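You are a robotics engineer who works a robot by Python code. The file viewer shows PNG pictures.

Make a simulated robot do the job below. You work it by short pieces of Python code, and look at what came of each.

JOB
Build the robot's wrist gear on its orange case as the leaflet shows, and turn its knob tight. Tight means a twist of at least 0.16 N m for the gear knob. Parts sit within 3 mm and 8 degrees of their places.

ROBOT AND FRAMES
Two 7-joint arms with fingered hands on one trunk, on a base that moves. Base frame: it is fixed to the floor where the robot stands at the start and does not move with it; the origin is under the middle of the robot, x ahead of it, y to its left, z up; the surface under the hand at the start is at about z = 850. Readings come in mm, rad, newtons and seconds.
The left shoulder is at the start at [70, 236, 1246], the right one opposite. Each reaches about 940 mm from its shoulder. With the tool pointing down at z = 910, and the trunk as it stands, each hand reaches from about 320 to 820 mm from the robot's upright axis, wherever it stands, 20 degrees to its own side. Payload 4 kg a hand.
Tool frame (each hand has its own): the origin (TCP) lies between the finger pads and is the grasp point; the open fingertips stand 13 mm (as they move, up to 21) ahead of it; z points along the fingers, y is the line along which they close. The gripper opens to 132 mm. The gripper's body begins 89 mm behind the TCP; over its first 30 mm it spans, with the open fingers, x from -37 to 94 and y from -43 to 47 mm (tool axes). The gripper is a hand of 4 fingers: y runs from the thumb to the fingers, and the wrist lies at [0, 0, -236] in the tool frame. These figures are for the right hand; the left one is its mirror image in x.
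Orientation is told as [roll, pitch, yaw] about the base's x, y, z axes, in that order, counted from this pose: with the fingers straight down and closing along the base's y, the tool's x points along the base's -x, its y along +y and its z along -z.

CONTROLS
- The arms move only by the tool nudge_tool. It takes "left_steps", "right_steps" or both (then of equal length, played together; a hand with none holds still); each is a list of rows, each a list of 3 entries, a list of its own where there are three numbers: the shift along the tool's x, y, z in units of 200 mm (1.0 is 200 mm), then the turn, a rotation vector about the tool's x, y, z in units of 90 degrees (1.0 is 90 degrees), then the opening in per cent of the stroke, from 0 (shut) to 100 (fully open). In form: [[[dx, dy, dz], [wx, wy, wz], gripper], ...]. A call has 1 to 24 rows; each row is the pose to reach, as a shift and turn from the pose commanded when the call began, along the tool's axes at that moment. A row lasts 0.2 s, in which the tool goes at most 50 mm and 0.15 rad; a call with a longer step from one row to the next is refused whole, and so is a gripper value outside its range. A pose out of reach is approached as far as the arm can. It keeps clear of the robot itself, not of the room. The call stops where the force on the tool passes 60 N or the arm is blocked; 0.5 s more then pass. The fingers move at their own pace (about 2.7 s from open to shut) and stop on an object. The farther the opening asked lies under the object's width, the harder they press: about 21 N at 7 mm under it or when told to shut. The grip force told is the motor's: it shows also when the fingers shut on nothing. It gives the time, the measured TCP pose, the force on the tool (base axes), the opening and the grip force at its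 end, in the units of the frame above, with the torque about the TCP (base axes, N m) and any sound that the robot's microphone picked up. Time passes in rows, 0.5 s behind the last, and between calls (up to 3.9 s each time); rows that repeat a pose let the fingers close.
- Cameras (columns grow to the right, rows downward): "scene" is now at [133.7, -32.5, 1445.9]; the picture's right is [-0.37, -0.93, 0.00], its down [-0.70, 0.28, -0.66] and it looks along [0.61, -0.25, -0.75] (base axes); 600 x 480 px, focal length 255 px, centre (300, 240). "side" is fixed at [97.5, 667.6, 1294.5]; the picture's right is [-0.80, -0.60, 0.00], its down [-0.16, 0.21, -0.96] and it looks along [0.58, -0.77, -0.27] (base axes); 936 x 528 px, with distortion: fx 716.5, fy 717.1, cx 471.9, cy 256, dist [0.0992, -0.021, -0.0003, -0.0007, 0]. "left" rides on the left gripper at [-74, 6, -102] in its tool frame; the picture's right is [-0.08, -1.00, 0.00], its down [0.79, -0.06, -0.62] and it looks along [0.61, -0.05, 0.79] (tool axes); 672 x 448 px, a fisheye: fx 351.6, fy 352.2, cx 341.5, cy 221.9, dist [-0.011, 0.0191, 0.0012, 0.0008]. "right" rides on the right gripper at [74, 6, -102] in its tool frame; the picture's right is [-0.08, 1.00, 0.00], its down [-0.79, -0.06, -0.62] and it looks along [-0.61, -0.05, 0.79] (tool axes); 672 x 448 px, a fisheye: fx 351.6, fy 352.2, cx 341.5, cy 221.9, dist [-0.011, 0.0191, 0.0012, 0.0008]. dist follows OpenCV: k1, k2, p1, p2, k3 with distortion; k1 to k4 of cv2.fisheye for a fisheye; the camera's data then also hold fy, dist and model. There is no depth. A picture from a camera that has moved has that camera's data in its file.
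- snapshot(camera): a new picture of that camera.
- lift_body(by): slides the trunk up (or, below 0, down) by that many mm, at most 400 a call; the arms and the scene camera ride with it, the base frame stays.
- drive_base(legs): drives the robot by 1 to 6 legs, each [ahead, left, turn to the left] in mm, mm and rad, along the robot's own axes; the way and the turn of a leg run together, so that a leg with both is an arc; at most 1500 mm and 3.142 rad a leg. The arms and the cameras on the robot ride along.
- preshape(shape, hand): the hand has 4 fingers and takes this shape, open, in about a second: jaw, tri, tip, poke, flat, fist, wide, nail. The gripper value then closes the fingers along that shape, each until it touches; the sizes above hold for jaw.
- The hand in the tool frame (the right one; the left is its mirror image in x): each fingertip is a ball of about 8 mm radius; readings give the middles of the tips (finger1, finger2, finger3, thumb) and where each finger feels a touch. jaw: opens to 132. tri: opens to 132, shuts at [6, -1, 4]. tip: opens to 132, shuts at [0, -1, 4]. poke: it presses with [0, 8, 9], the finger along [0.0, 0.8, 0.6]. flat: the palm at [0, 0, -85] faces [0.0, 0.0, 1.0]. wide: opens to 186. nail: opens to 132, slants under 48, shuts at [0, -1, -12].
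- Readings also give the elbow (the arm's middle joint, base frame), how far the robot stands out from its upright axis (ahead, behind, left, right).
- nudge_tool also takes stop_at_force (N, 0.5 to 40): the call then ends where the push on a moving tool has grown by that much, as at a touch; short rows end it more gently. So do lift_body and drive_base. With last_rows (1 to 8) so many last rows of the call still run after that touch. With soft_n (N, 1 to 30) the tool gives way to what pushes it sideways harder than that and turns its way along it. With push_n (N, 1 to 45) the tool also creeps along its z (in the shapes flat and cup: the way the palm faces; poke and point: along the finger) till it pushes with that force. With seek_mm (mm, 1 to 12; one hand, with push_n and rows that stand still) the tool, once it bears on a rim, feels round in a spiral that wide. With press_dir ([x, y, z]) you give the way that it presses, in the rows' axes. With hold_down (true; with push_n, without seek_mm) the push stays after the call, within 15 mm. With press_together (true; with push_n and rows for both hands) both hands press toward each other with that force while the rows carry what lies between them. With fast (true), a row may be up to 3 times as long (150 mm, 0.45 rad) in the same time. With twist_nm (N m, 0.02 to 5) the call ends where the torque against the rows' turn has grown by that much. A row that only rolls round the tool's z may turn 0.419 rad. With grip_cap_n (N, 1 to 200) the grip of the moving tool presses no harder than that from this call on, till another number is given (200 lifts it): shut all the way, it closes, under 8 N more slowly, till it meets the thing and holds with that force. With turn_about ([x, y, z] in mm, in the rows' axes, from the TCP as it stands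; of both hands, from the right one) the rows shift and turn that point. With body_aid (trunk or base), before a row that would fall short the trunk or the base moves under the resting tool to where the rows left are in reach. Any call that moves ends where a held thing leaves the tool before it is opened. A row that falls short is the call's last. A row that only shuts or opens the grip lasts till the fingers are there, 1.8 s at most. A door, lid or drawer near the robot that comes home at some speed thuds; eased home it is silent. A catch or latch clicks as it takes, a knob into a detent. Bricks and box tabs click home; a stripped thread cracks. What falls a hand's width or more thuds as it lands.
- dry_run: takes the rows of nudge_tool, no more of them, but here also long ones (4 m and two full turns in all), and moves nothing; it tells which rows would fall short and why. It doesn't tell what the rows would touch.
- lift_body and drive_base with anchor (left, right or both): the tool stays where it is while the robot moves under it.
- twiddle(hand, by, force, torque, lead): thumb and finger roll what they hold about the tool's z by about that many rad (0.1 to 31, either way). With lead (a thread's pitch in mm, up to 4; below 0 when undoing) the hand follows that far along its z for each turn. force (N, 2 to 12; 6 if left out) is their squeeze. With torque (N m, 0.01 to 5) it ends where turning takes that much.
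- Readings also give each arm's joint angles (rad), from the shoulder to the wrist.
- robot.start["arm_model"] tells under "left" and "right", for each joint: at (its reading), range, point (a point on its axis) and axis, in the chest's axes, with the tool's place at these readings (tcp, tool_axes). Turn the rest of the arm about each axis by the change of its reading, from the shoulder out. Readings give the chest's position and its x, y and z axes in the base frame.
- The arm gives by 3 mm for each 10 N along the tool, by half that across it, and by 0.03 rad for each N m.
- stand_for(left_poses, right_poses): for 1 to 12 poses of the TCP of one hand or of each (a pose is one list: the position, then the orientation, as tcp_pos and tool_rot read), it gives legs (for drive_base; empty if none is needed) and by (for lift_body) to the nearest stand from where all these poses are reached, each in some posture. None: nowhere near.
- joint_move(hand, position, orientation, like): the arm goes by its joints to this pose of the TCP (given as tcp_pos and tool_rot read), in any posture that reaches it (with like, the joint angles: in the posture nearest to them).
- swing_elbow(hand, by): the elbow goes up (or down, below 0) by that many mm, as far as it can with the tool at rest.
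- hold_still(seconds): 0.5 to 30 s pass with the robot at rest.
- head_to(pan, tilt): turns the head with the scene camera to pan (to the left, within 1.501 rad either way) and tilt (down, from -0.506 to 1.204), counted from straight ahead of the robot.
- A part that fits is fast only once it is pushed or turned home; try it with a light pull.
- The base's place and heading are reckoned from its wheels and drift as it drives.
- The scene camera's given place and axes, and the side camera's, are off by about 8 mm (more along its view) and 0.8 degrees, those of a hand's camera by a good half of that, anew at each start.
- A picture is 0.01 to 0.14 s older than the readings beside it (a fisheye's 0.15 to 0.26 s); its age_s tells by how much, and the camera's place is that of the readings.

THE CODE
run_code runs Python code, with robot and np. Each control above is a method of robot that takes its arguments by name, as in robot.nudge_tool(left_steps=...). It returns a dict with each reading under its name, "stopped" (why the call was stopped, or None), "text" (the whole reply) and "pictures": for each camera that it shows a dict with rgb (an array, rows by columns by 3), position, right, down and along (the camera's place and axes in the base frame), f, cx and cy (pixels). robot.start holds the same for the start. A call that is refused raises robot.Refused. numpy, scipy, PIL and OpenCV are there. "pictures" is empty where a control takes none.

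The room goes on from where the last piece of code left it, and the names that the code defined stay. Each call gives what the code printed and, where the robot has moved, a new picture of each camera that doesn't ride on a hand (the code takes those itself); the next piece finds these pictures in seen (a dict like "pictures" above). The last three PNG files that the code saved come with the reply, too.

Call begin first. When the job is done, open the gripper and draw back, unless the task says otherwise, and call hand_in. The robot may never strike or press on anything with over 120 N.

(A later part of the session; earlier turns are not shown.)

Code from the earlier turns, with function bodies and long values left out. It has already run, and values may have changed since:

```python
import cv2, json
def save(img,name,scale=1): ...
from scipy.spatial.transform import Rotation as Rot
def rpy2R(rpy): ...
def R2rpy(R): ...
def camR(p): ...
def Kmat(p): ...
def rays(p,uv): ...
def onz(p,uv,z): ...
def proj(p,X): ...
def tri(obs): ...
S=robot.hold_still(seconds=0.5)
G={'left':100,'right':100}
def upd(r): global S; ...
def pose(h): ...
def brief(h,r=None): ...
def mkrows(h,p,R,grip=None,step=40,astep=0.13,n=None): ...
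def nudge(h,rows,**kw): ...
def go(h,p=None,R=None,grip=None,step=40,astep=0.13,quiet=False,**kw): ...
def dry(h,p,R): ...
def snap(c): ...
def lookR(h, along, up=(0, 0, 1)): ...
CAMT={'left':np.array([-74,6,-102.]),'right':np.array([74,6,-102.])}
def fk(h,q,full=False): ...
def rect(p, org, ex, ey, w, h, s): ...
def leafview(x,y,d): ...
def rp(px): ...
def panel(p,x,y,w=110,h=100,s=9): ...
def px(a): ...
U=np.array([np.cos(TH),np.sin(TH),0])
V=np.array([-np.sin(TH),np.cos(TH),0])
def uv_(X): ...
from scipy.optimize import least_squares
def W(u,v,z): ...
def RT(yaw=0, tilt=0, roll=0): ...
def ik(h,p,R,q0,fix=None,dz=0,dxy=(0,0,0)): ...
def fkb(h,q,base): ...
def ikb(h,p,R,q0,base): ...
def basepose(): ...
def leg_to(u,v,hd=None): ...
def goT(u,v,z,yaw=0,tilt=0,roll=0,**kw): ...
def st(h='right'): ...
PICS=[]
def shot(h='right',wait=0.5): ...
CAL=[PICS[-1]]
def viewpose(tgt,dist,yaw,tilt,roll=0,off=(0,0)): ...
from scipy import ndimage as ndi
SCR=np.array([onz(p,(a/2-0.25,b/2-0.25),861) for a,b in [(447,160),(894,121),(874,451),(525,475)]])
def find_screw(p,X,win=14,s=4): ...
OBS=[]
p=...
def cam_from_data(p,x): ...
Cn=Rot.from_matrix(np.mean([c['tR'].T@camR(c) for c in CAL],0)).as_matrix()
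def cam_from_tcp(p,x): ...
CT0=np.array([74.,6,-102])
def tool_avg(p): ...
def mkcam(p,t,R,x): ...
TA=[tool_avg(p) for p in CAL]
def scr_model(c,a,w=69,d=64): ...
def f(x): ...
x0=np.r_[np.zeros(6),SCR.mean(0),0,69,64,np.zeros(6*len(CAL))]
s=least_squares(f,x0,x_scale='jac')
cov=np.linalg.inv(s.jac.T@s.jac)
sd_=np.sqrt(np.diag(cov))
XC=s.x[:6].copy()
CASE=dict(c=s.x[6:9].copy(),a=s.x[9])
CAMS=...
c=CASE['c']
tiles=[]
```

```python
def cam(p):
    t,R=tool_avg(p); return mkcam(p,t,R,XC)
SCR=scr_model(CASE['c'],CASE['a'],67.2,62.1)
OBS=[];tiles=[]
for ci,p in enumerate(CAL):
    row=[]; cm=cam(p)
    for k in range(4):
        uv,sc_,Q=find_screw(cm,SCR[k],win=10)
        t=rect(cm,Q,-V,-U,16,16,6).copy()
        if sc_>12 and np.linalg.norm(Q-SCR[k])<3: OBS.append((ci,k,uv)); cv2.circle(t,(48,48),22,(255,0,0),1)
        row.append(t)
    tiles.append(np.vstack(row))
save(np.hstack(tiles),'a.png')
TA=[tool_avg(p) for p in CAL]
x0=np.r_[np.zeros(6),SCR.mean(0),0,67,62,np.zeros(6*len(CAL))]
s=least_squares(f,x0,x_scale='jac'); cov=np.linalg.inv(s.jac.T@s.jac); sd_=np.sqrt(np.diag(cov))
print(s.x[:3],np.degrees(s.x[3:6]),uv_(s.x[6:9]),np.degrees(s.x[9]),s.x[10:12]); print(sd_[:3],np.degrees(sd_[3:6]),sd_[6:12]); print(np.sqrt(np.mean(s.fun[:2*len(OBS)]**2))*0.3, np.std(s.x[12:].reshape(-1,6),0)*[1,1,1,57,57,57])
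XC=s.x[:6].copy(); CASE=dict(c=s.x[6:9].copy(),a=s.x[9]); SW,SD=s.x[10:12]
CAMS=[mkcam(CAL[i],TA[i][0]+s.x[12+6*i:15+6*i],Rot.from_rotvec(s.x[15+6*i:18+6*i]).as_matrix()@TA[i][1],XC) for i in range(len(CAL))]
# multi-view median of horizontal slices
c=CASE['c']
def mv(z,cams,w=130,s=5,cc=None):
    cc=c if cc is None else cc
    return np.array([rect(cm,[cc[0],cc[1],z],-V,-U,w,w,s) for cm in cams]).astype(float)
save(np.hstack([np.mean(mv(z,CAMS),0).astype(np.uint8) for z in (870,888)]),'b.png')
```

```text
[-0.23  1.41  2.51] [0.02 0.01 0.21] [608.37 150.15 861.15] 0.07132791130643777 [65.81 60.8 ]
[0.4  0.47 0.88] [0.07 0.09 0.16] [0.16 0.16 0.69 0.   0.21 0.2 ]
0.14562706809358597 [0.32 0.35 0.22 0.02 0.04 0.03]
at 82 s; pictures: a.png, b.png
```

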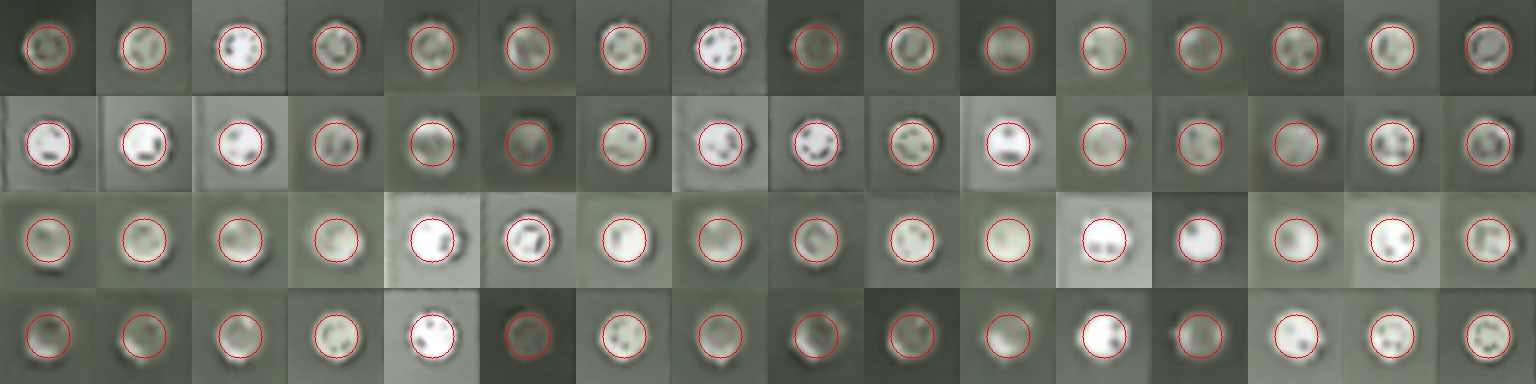

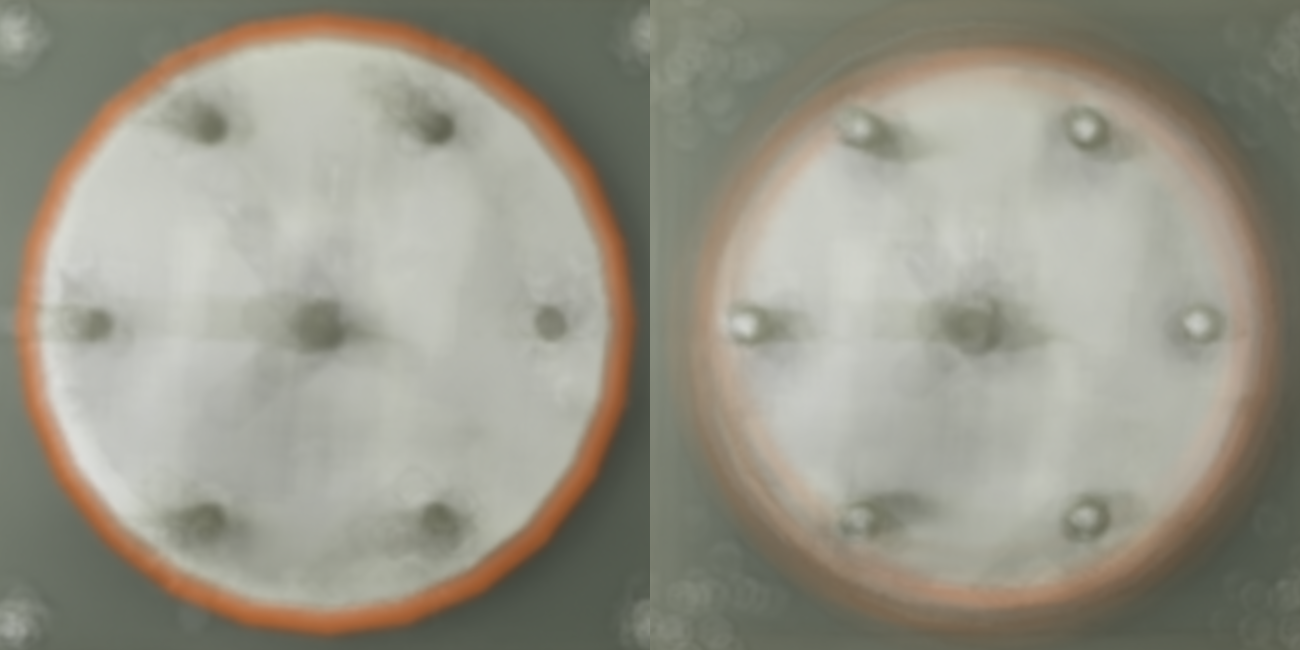

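```python
def caseP(x,y,z):
    # x: right (leaflet), y: away from the robot
    a=CASE['a']; u=U*np.cos(a)+V*np.sin(a); v=V*np.cos(a)-U*np.sin(a); P=CASE['c']+y*u-x*v; P=P.copy(); P[2]=z; return P
RP=45.3
def pin(k,z=889,r=None): r=r or RP; return caseP(r*np.cos(np.radians(60*k)),r*np.sin(np.radians(60*k)),z)
rows=[]
for z in (870,872,874,886,888,890,892):
    row=[]
    for k in range(6):
        t=np.mean([rect(cm,pin(k,z),-V,-U,16,16,10) for cm in CAMS],0); t=np.clip((t-t.mean())*2.5+128,0,255).astype(np.uint8)
        cv2.circle(t,(80,80),35,(255,0,0),1); cv2.putText(t,str(z),(2,12),0,0.45,(255,0,0)); row.append(t)
    rows.append(np.vstack(row))
save(np.hstack(rows),'a.png')
def elev(cm,P,z0,z1,w=30,s=10):
    d=P-cm['position']; d[2]=0; d/=np.linalg.norm(d); ex=np.cross(d,[0,0,1])
    t=rect(cm,[P[0],P[1],(z0+z1)/2],ex,[0,0,-1],w,z1-z0,s).copy()
    for z in range(int(np.ceil(z0/5)*5),int(z1)+1,5): y=int((z1-z)*s); cv2.line(t,(0,y),(15,y),(255,0,0),1); cv2.putText(t,str(z),(17,y+4),0,0.4,(255,0,0))
    cv2.line(t,(int(w*s/2),0),(int(w*s/2),t.shape[0]),(0,0,255),1); return t
save(np.hstack([elev(CAMS[13],c,860,935),elev(CAMS[15],c,860,935),elev(CAMS[0],c,860,935),elev(CAMS[15],pin(2),860,935),elev(CAMS[13],pin(1),860,935)]),'b.png')
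```

```text
at 82 s; pictures: a.png, b.png
```

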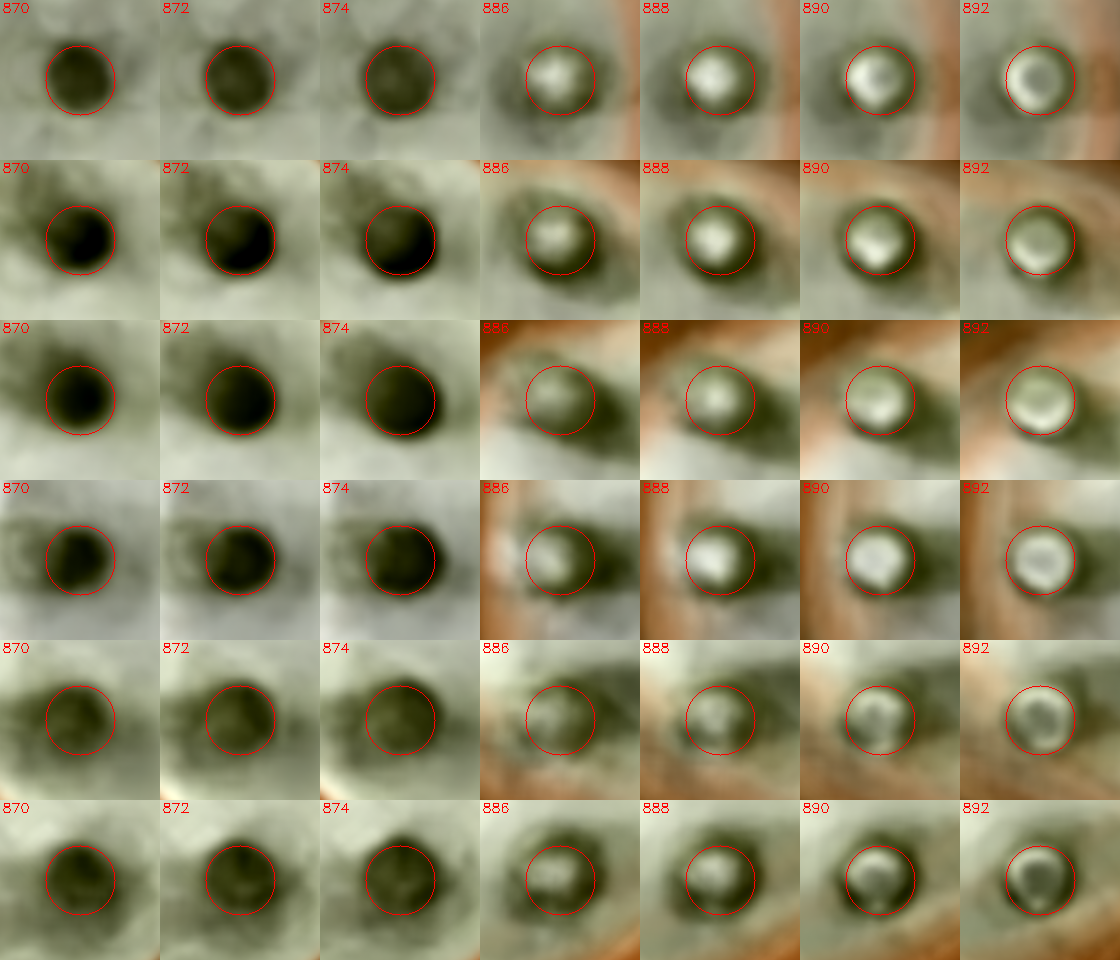

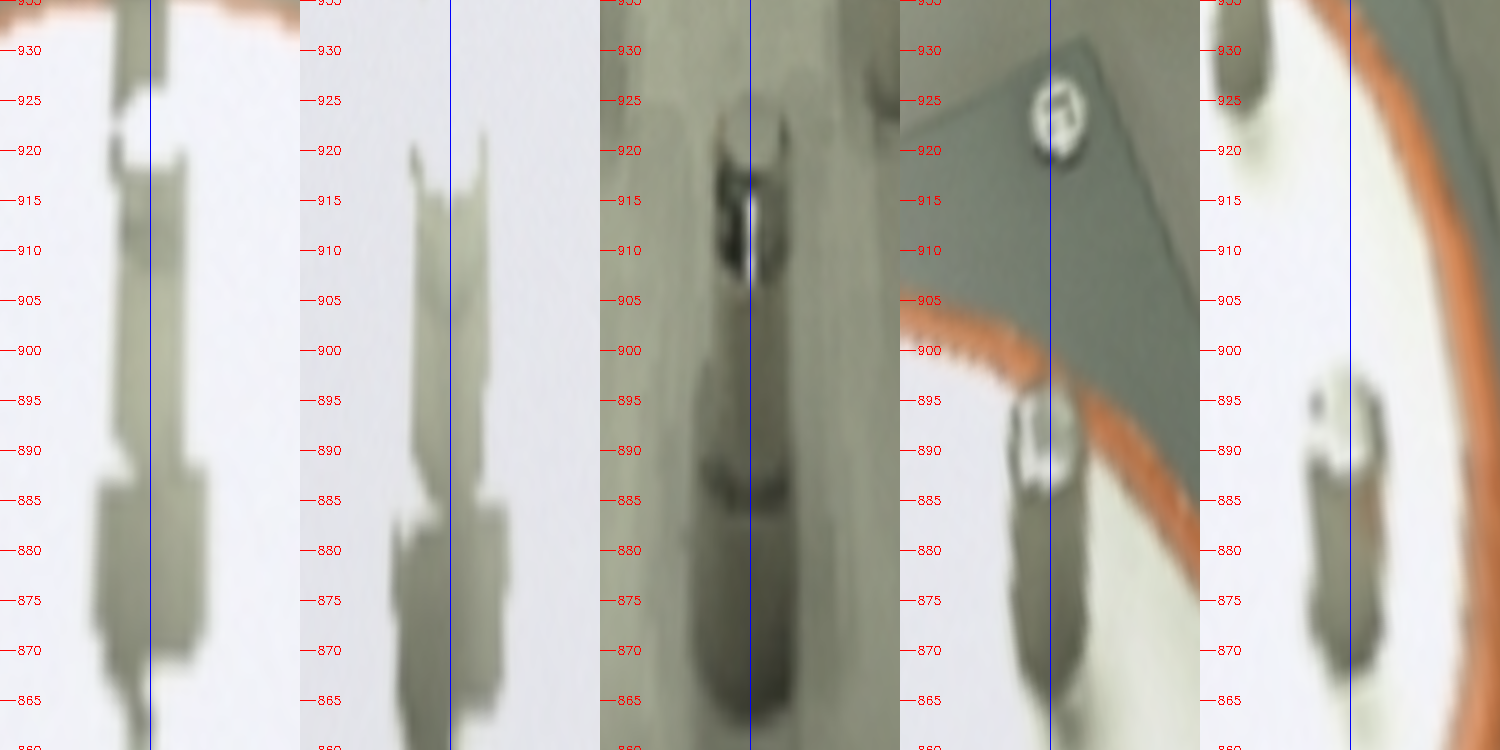

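```python
goT(610,100,980,45,0)
goT(620,5,950,0,0)
def grip(g,h='right',n=2,**kw):
    r=nudge(h,[[[0,0,0],[0,0,0],float(g)]]*n,**kw); return r
ims=[]
for shp in ('tip','nail','tri'):
    upd(robot.preshape(shape=shp,hand='right')); G['right']=100
    print(shp,S['right_width'],S['right_fingertips'])
    row=[]
    for g in (55,30,12):
        grip(g); p=shot(); print('  ',g,S['right_width'],S['right_fingertips']); row.append(p['rgb'])
    ims.append(np.hstack(row))
save(np.vstack(ims),'a.png',0.8)
```

```text
t 83.6 uvz [611.91 100.76 979.5 ] yaw,tilt,roll [45.23 -0.17  0.23] F [-0.35  0.08  0.1 ] M [-0.03, 0.01, -0.01] w 131.9 gf 0.1 stop: None
t 85.6 uvz [620.52   5.32 950.5 ] yaw,tilt,roll [-0.15  0.29 -0.06] F [ 0.32  0.55 -1.  ] M [0.02, 0.0, -0.01] w 131.9 gf 0.2 stop: None
tip 132.0 [[23.2, 100.2, -9.9], [-0.2, 74.3, 4.8], [-22.4, 100.0, -10.2], [0.2, -76.3, 3.9]]
   55 72.7 [[22.1, 102.3, -13.0], [-0.8, 44.0, 5.0], [-22.5, 103.3, -13.7], [-0.3, -46.1, 4.3]]
   30 39.8 [[23.7, 100.7, -10.2], [-0.4, 27.8, 4.6], [-23.5, 101.0, -9.9], [0.2, -29.3, 4.1]]
   12 15.6 [[22.6, 98.7, -9.3], [-0.2, 16.3, 5.1], [-23.0, 97.6, -8.2], [-0.4, -17.1, 2.9]]
nail 131.0 [[22.6, 98.0, -7.3], [-0.1, 72.1, 5.3], [-23.4, 99.6, -9.9], [-0.3, -71.3, 4.9]]
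   55 71.2 [[21.9, 103.0, -11.4], [0.1, 44.3, 4.5], [-23.1, 101.6, -11.2], [-0.6, -46.1, 2.6]]
   30 39.1 [[23.2, 100.9, -10.2], [0.4, 27.8, -10.7], [-22.4, 102.4, -12.3], [-0.4, -29.0, -12.4]]
   12 15.5 [[22.7, 102.3, -12.2], [0.0, 14.5, -11.3], [-22.6, 103.4, -12.1], [-0.2, -16.7, -12.7]]
tri 132.0 [[22.7, 74.3, 5.3], [0.2, 72.9, 5.3], [-22.6, 103.4, -12.1], [-0.8, -72.9, 5.8]]
   55 72.9 [[23.2, 43.9, 5.1], [0.5, 44.2, 4.8], [-22.9, 102.3, -11.2], [-0.1, -45.3, 4.1]]
   30 40.9 [[22.8, 26.9, 5.0], [0.0, 26.8, 4.5], [-22.7, 101.4, -12.5], [-0.1, -30.4, 3.2]]
   12 16.6 [[23.5, 15.6, 5.0], [0.3, 15.4, 6.0], [-23.0, 101.3, -10.9], [0.1, -17.6, 2.6]]
at 110 s; pictures: scene, side, a.png
```

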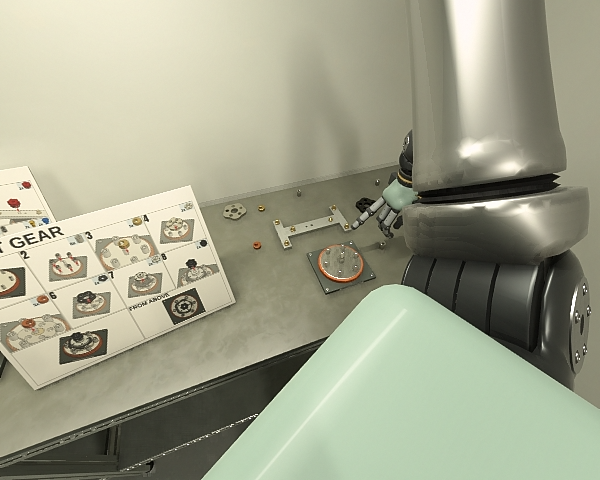

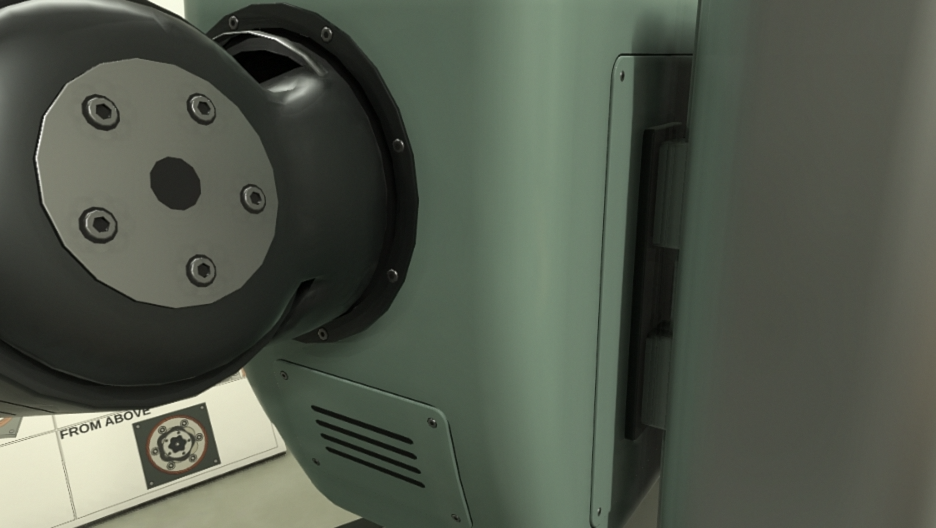

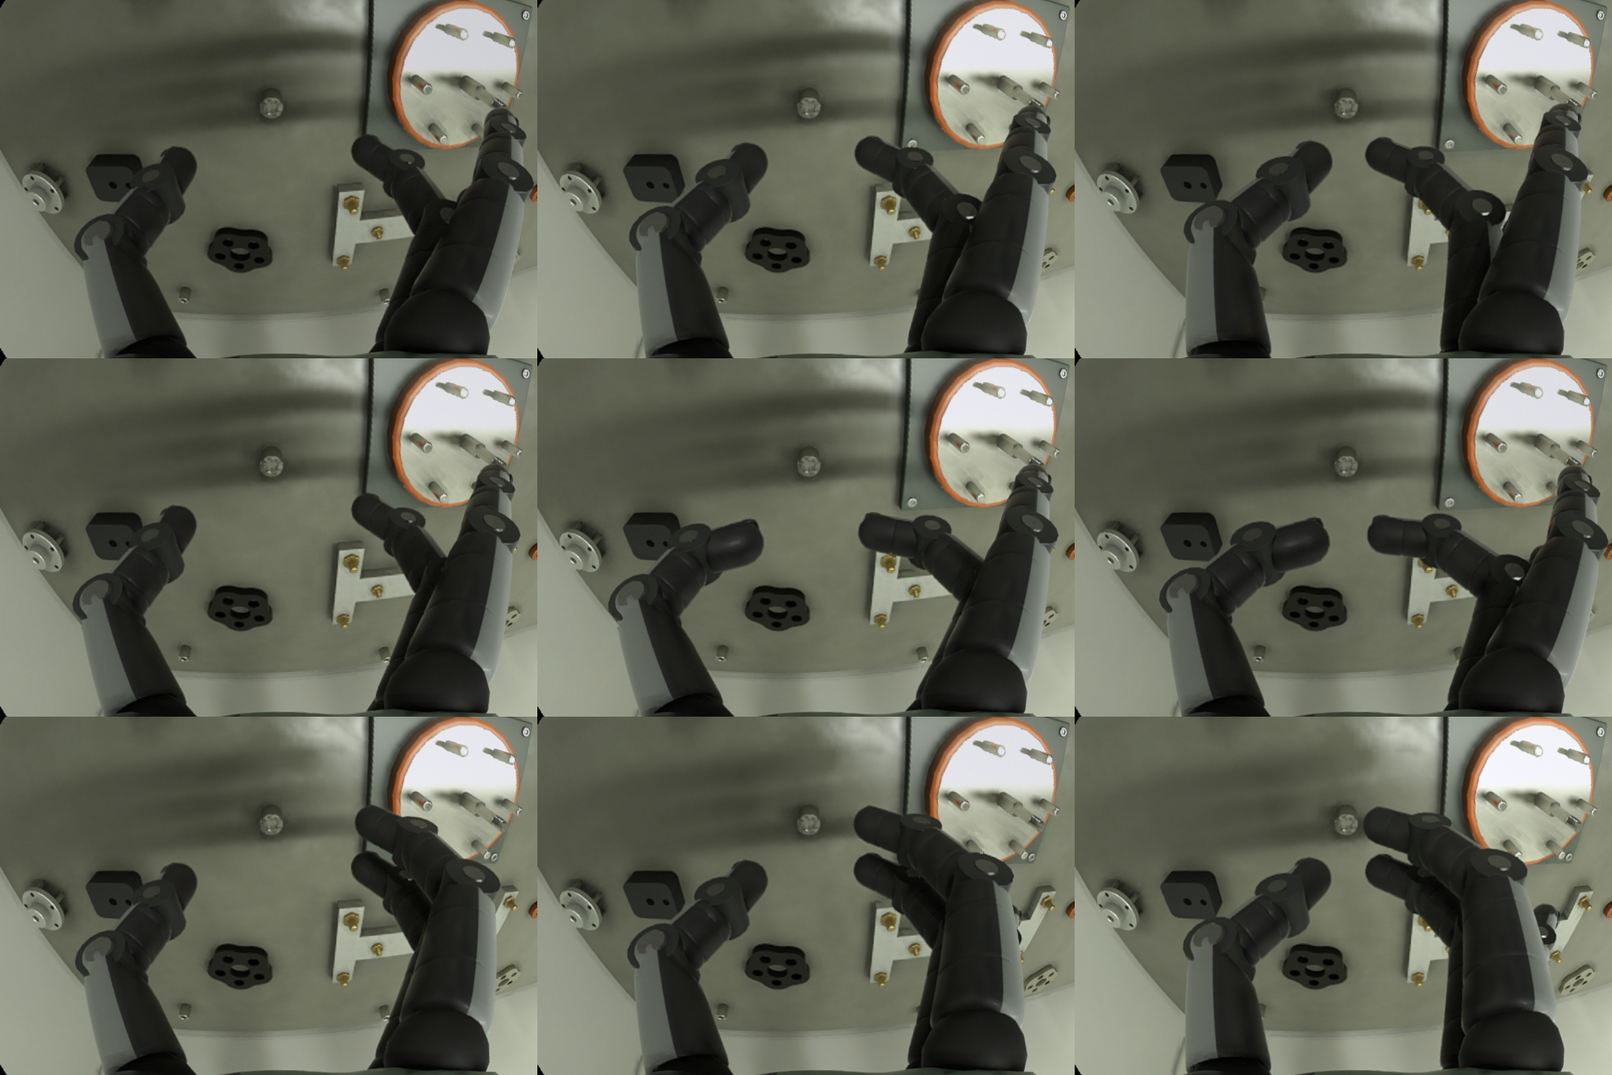

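```python
upd(robot.preshape(shape='tip',hand='right')); G['right']=100
pl_=cam(PICS[-1])
X=tri([(pl_,(339,134)),(CAMS[13],(218/0.7,365/0.7-448)),(CAMS[11],(1108/0.7-1344,135/0.7))]); print(uv_(X))
def tile(ims,n):
    ims=list(ims)
    while len(ims)%n: ims.append(np.zeros_like(ims[0]))
    return np.vstack([np.hstack(ims[i:i+n]) for i in range(0,len(ims),n)])
def top(cm,P,w=40,s=8,grid=5):
    t=rect(cm,P,-V,-U,w,w,s).copy(); n=t.shape[0]
    for k in range(-int(w/2/grid),int(w/2/grid)+1):
        x=int(n/2+k*grid*s); L=14 if k==0 else 6
        cv2.line(t,(x,0),(x,L),(255,0,0),1); cv2.line(t,(0,x),(L,x),(255,0,0),1)
    cv2.drawMarker(t,(n//2,n//2),(0,0,255),cv2.MARKER_CROSS,10,1); return t
cs=[pl_,CAMS[13],CAMS[11],CAMS[10],CAMS[8]]
save(np.vstack([np.hstack([top(cm,[X[0],X[1],z]) for cm in cs]) for z in (850,870)]),'a.png')
```

```text
[628.52   3.03 869.34]
at 111 s; pictures: scene, side, a.png
```

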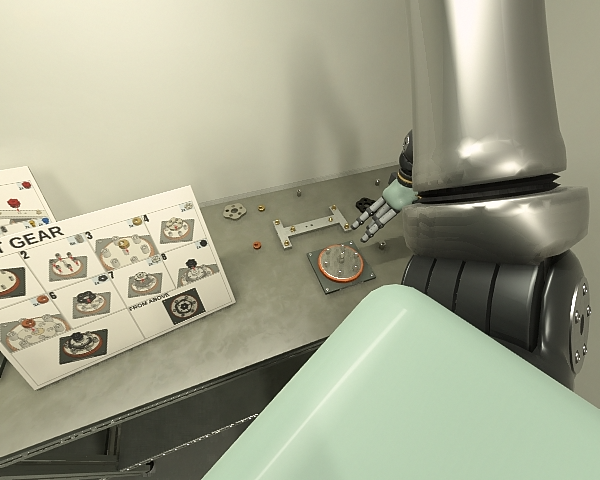

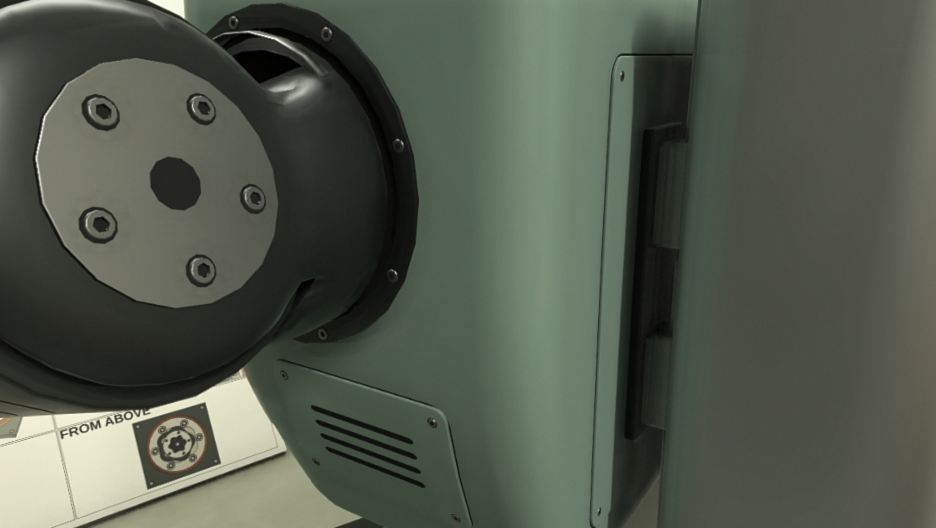

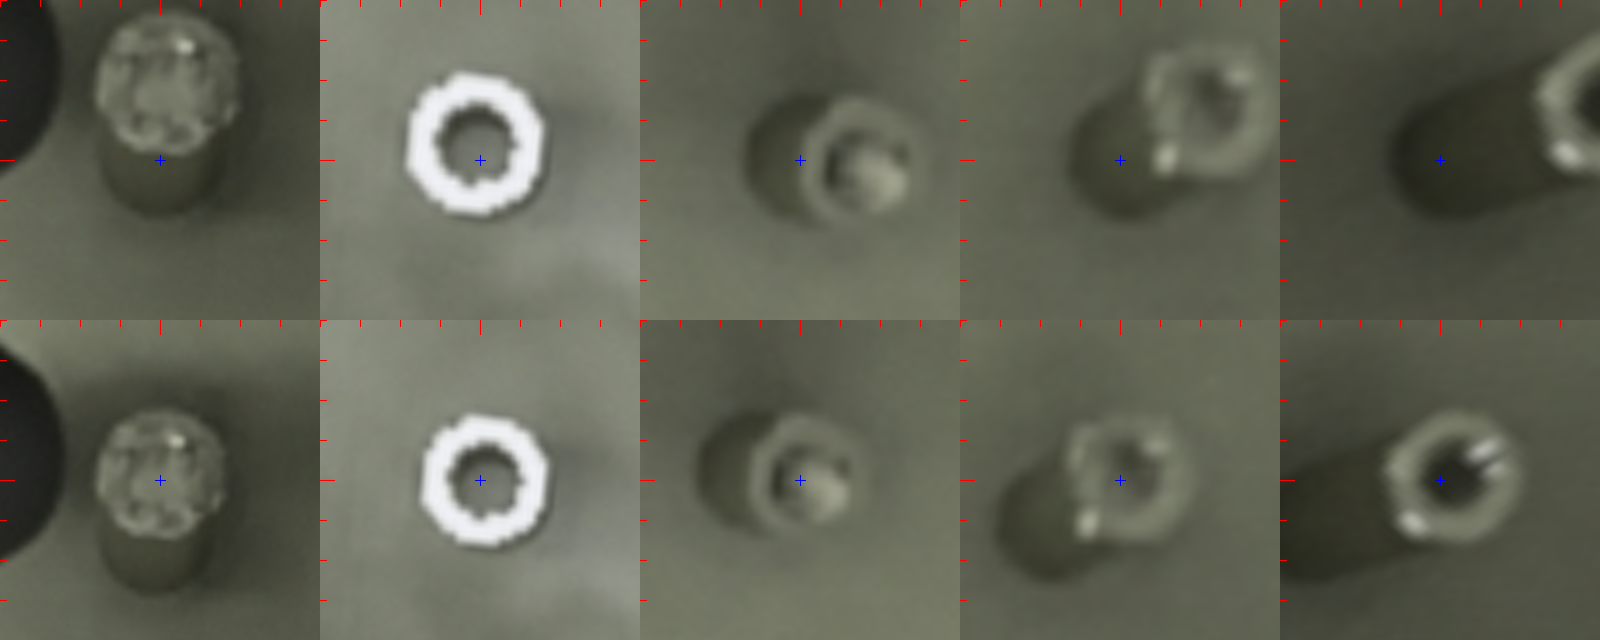

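```python
def here(h='right'):
    p=shot(h,wait=0); PICS.pop(); return tool_avg(p)
def rel(du=0,dv=0,dz=0,dyaw=0,g=None,step=20,h='right',hold=0,quiet=False,**kw):
    p0,Rc=pose(h); d=Rc.T@W(du,dv,dz); w=Rc.T@np.array([0,0,np.radians(dyaw)])
    n=max(1,int(np.ceil(np.linalg.norm(d)/step)),int(np.ceil(np.linalg.norm(w)/0.13)))
    gg=float(G[h] if g is None else g)
    rows=[[(d*(i+1)/n/200).tolist(),(w*(i+1)/n/(np.pi/2)).tolist(),gg] for i in range(n)]
    rows+=[rows[-1]]*hold
    r=nudge(h,rows,**kw)
    if not quiet: st(h)
    return r
def fine(P,R,g=None,step=20,t0=None,**kw):
    t,Rc=t0 if t0 is not None else here(); d=Rc.T@(np.array(P)-t); w=Rot.from_matrix(Rc.T@R).as_rotvec()
    n=max(1,int(np.ceil(np.linalg.norm(d)/step)),int(np.ceil(np.linalg.norm(w)/0.1)))
    gg=float(G['right'] if g is None else g)
    r=nudge('right',[[(d*(i+1)/n/200).tolist(),(w*(i+1)/n/(np.pi/2)).tolist(),gg] for i in range(n)],**kw); st(); return r
goT(629,3,950,90,0,grip=30)
fine(W(628.7,2.6,890),RT(90))
p=shot(); cm=cam(p); print(uv_(cm['t']))
def circ(P,r,n=48,ax=None):
    a=np.linspace(0,2*np.pi,n+1)[:,None]; e1,e2=(U,V) if ax is None else ax
    return np.array(P)+r*(np.cos(a)*e1+np.sin(a)*e2)
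def zoom(cm,P,half=60,s=6,curves=(),gain=1.0):
    c0=proj(cm,P)[0]; x0,y0=c0-half; n=int(2*half*s)
    M=np.array([[1/s,0,x0],[0,1/s,y0]]); t=cv2.warpAffine(cm['rgb'],M,(n,n),flags=cv2.INTER_CUBIC|cv2.WARP_INVERSE_MAP)
    t=np.clip(t.astype(float)*gain,0,255).astype(np.uint8)
    for cv_,col in curves:
        q=(proj(cm,cv_)-[x0,y0])*s
        for a in q: cv2.circle(t,(int(round(a[0])),int(round(a[1]))),1,col,-1)
    return t[::-1,::-1].copy()
RED,BLU,GRN,YEL=(255,0,0),(0,120,255),(0,255,0),(255,255,0)
r2=W(628.7,2.6,871.5)
save(zoom(cm,r2,70,6,[(circ(r2,8),RED),(circ(r2-[0,0,20.5],8),BLU)],1.3),'a.png')
```

```text
t 114.4 uvz [628.15   2.29 951.5 ] yaw,tilt,roll [90.03 -0.06  0.06] F [ 0.38 -1.25 -0.7 ] M [-0.01, 0.02, -0.01] w 40.7 gf 0.0 stop: None
t 115.8 uvz [628.83  -0.55 889.4 ] yaw,tilt,roll [89.92  0.11  0.17] F [ 0.33 -0.3   0.2 ] M [0.0, 0.0, 0.01] w 40.7 gf 0.0 stop: None
[628.52   0.28 889.05]
at 116 s; pictures: scene, side, a.png
```

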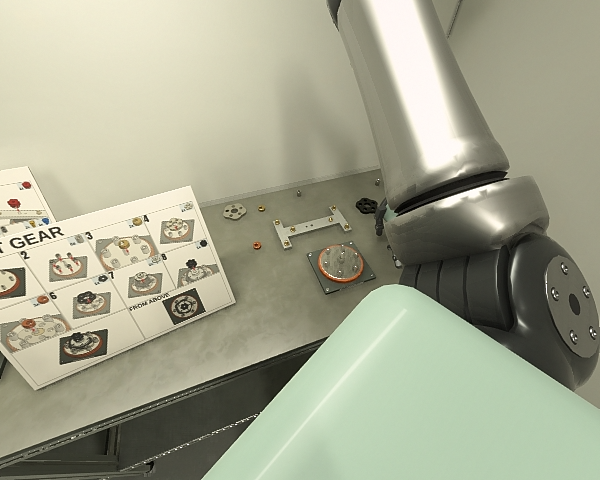

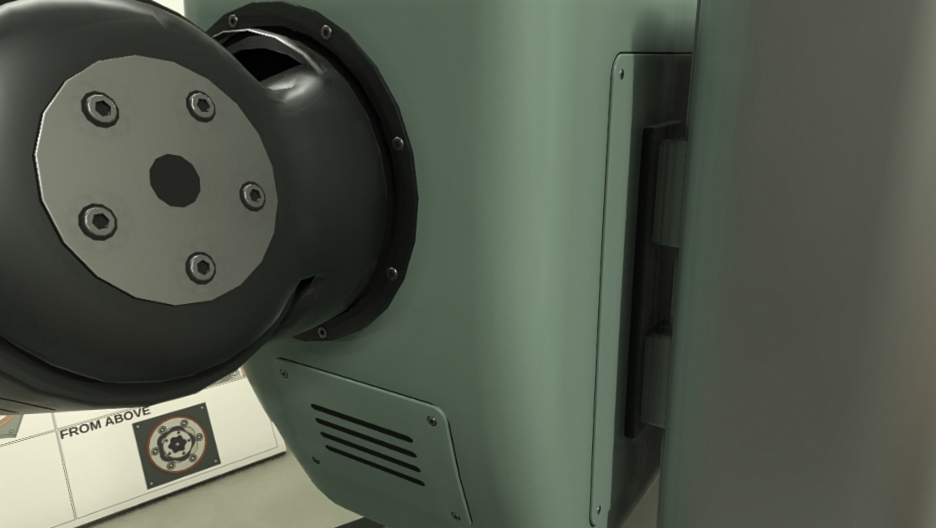

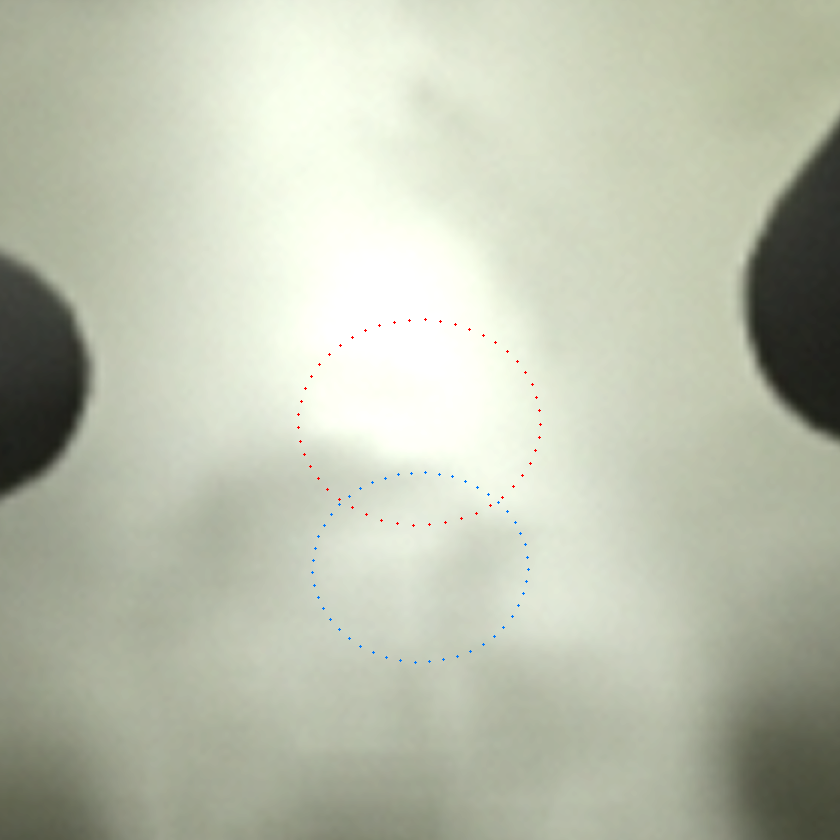

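```python
save(p['rgb'],'a.png',1.5); print(uv_(np.array(p['position'])),uv_(cm['position']),proj(cm,r2),p['age_s'])
save(seen['scene']['rgb'][170:330,270:430],'b.png',4)
```

```text
[622.38 -72.89 990.5 ] [623.11 -71.1  989.95] [[340.89 184.42]] 0.234
at 116 s; pictures: a.png, b.png
```

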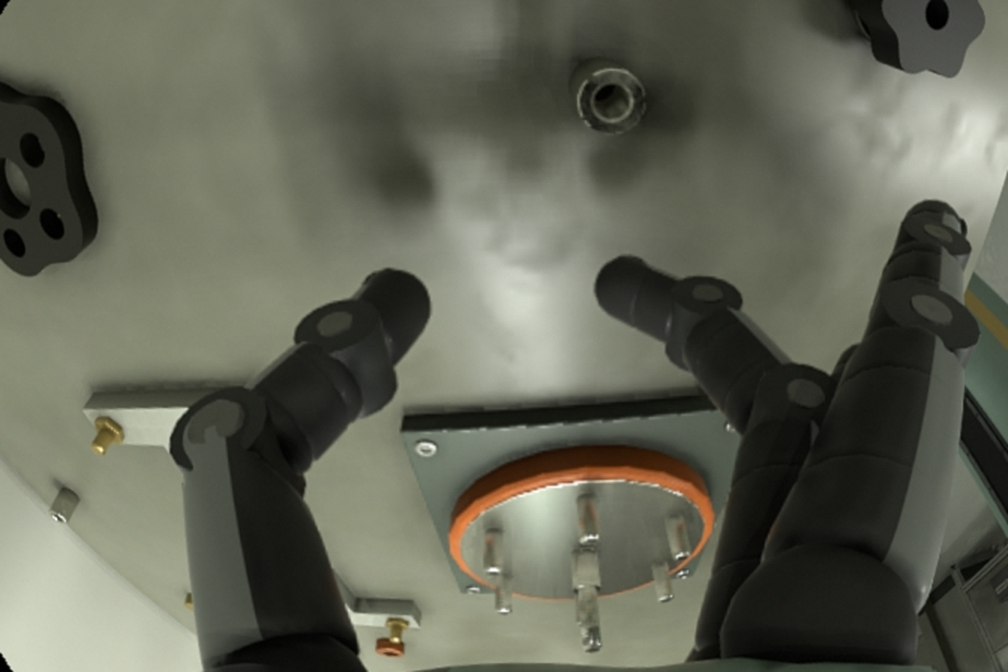

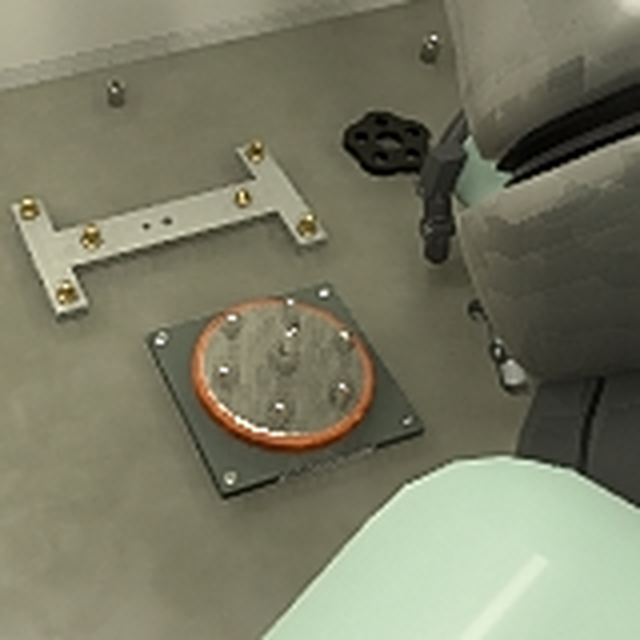

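```python
print(uv_(onz(cm,(407,66),871.5)), proj(cm,scr_model(CASE['c'],CASE['a'],SW,SD))*1.5)
for i in (len(PICS)-2,len(PICS)-10):
    q=cam(PICS[i]); print(i,uv_(q['t']),uv_(onz(q,(339,134),871.5)))
print(uv_(onz(cm,(625,9),880)),uv_(onz(CAMS[11],(1060/0.7-1344,60/0.7),880)))
p2=shot(wait=1); save(p2['rgb'],'a.png')
print(S['text'])
```

```text
[602.54 -43.35 871.5 ] [[732.56 427.91]
 [679.99 574.7 ]
 [471.86 590.19]
 [424.24 450.78]]
24 [620.7    4.69 949.91] [628.15   2.97 871.5 ]
16 [620.7    4.69 949.91] [628.15   2.97 871.5 ]
[521.46 -72.32 880.  ] [522.29 -59.49 880.  ]
clock: 117.3
left_tcp_pos: [595.4, 680.5, 1110.8]
left_tool_rot: [-0.002, 0.0, 0.377]
left_contact_force: [0.3, -0.1, -0.9]
left_mean force: [0.15, 0.12, -0.11]
left_moment: [0.02, -0.03, 0.01]
left_width: 131.9
left_gripper_force: 0.1
left_shape: jaw
left_fingertips: [[-23.1, 74.0, 5.0], [-0.2, 73.8, 4.7], [23.0, 73.5, 5.0], [0.1, -76.1, 3.2]]
left_joint angles: [2.847, 1.063, -2.416, 2.346, -1.464, 0.604, -1.778]
left_elbow: [366.9, 867.3, 1419.2]
right_tcp_pos: [585.3, -229.9, 889.6]
right_tool_rot: [0.003, -0.001, 1.196]
right_contact_force: [0.1, 0.3, 0.2]
right_mean force: [0.04, -0.07, 0.14]
right_moment: [-0.01, -0.01, 0.0]
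right_width: 40.7
right_gripper_force: 0.0
right_shape: tip
right_fingertips: [[23.4, 102.8, -10.6], [0.1, 28.1, 5.4], [-23.0, 97.5, -8.0], [-1.0, -29.5, 2.8]]
right_joint angles: [2.196, 0.396, 2.098, 2.035, 0.646, 0.215, -0.346]
right_elbow: [624.3, -38.6, 1418.2]
trunk travel left (down, up): [-725.0, 215.0]
robot x, y, heading: [260.9, 324.5, 0.086]
stands out: [458.0, 288.0, 608.0, 671.0]
chest position: [264.6, 325.8, 1246.4]
chest axes: [[0.9967, 0.0811, -0.0024], [-0.0811, 0.9967, 0.0003], [0.0024, -0.0001, 1.0]]
head pan, tilt: [-0.799, 0.848]
at 117 s; pictures: scene, side, a.png
```

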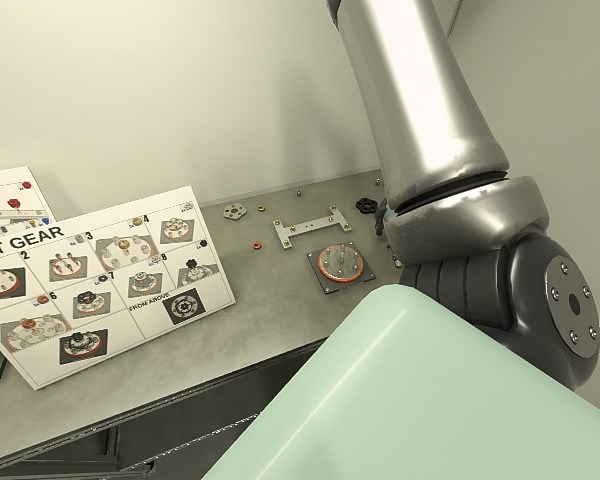

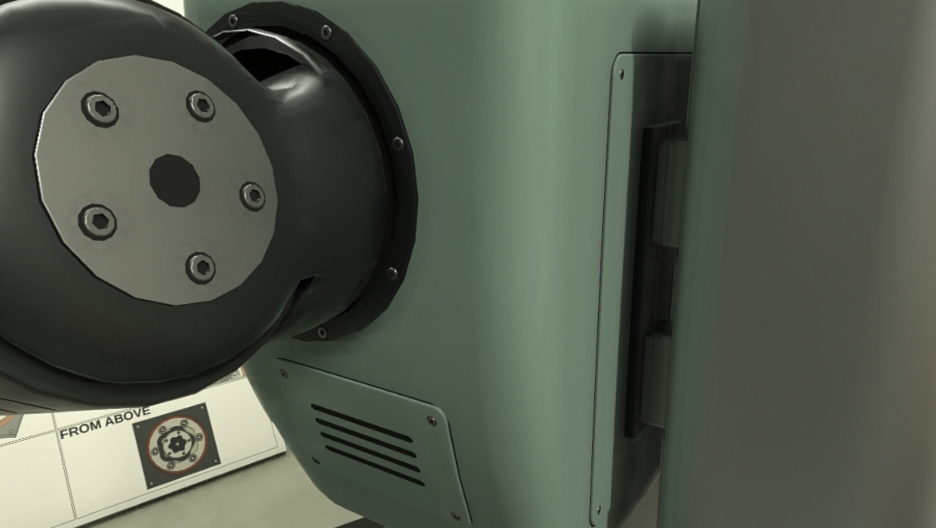

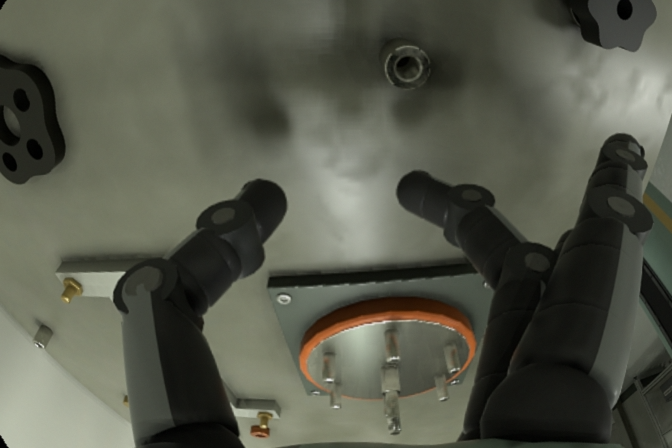

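```python
rel(dz=45)
goT(602.5,-43.3,935,0)
p=shot(); cm=cam(p)
r2=W(602.5,-43.3,871.5)
save(p['rgb'],'a.png')
save(zoom(cm,r2,40,6,[(circ(r2,8),RED),(circ(r2-[0,0,20.5],8),BLU)],1.3),'b.png')
```

```text
t 118.4 uvz [627.93   0.92 934.  ] yaw,tilt,roll [90.03  0.06  0.17] F [ 0.26 -0.11  0.4 ] M [-0.01, -0.01, 0.04] w 40.7 gf 0.0 stop: None
t 121.4 uvz [602.3  -41.66 933.5 ] yaw,tilt,roll [-0.38  0.52  0.06] F [-1.21 -0.47  0.  ] M [-0.02, -0.01, 0.0] w 40.7 gf 0.1 stop: None
at 122 s; pictures: scene, side, a.png, b.png
```

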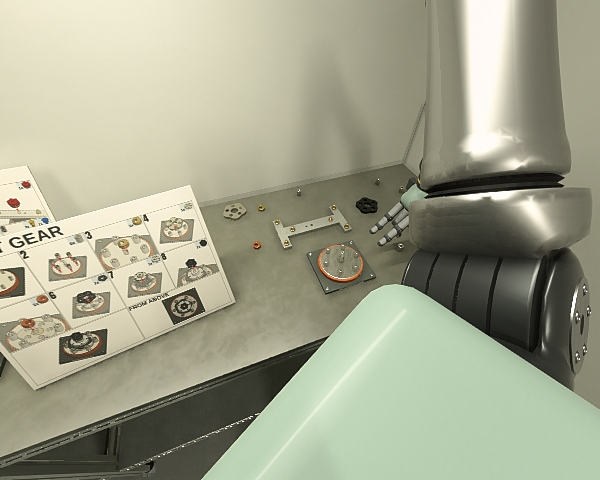

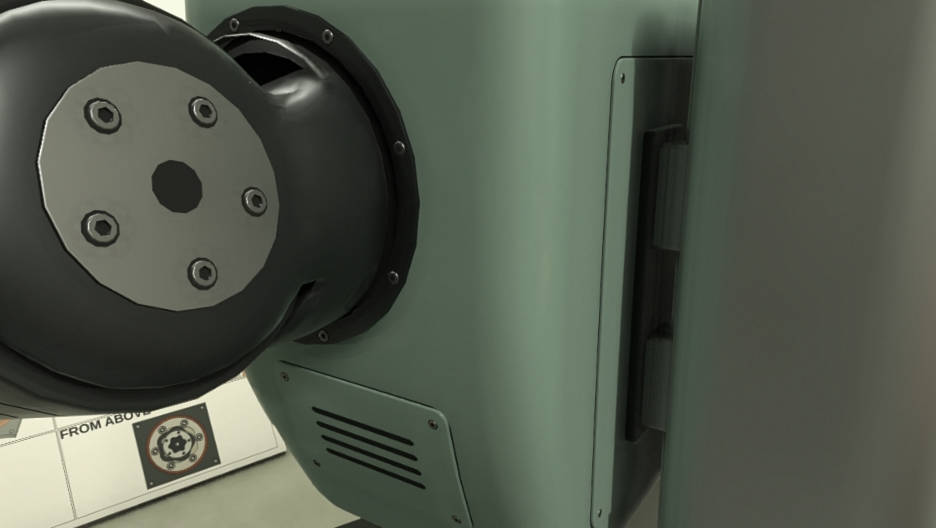

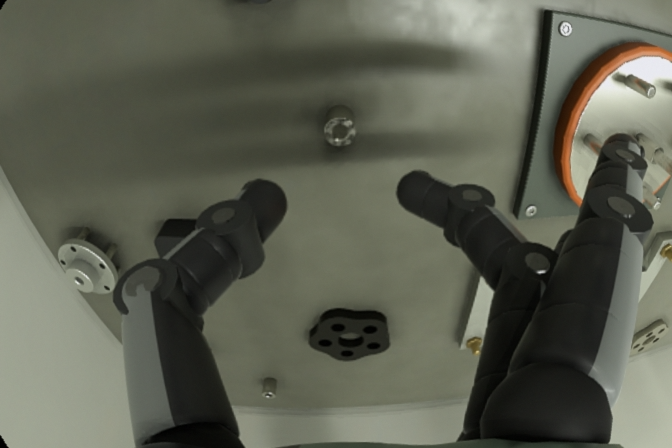

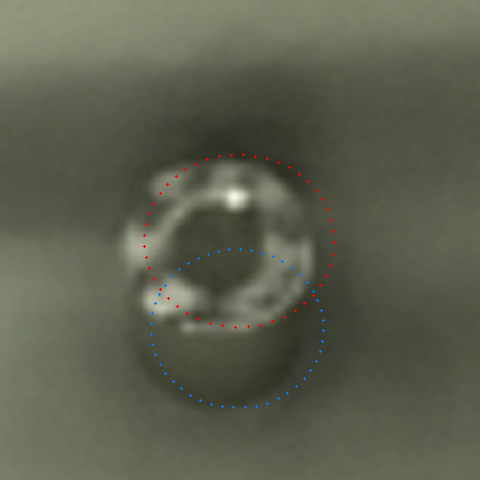

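```python
def z2w(cm,P,px_,z,half=40,s=6):
    c0=proj(cm,P)[0]; n=int(2*half*s); q=(n-1-np.array(px_,float))/s+c0-half; return onz(cm,q,z)
r2=z2w(cm,r2,(218,246),871.5); print(uv_(r2))
fine([r2[0],r2[1],885],RT(0),t0=(cm['t'],cm['R']))
p=shot(); cm=cam(p); print(uv_(cm['t']))
a1=zoom(cm,r2,40,6,[(circ(r2,8),RED),(circ(r2-[0,0,20.5],8),BLU)],1.3)
rel(dz=-26,step=3,stop_at_force=3)
p=shot(); cm2=cam(p); print(uv_(cm2['t']),S['right_mean force'],S['right_fingertips'])
save(np.hstack([a1,zoom(cm2,r2,40,6,[(circ(r2,8),RED),(circ(r2-[0,0,20.5],8),BLU)],1.3)]),'b.png')
```

```text
[602.01 -41.49 871.5 ]
t 123.4 uvz [602.62 -41.11 883.3 ] yaw,tilt,roll [-0.09  0.11  0.11] F [0.66 0.79 0.  ] M [-0.04, -0.02, -0.03] w 40.7 gf 0.1 stop: None
[602.4 -42.3 883.7]
t 126.2 uvz [603.62 -40.93 863.6 ] yaw,tilt,roll [-0.09  0.11  0.11] F [-0.84 -0.87  0.4 ] M [0.02, -0.02, -0.02] w 41.3 gf 0.0 stop: stopped in row 9 (right hand): the force on the tool changed by as much as was asked; the commanded pose now lies on the row's line, as far along as the tool got
    ["stopped in row 9 (right hand): the force on the tool changed by as much as was asked; the commanded pose now lies on the row's line, as far along as the tool got"]
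[603.06 -41.46 864.16] [0.03, 0.03, 0.07] [[23.4, 102.8, -10.6], [0.1, 28.1, 5.4], [-23.0, 97.5, -8.0], [-1.0, -29.5, 2.8]]
at 127 s; pictures: scene, side, b.png
```

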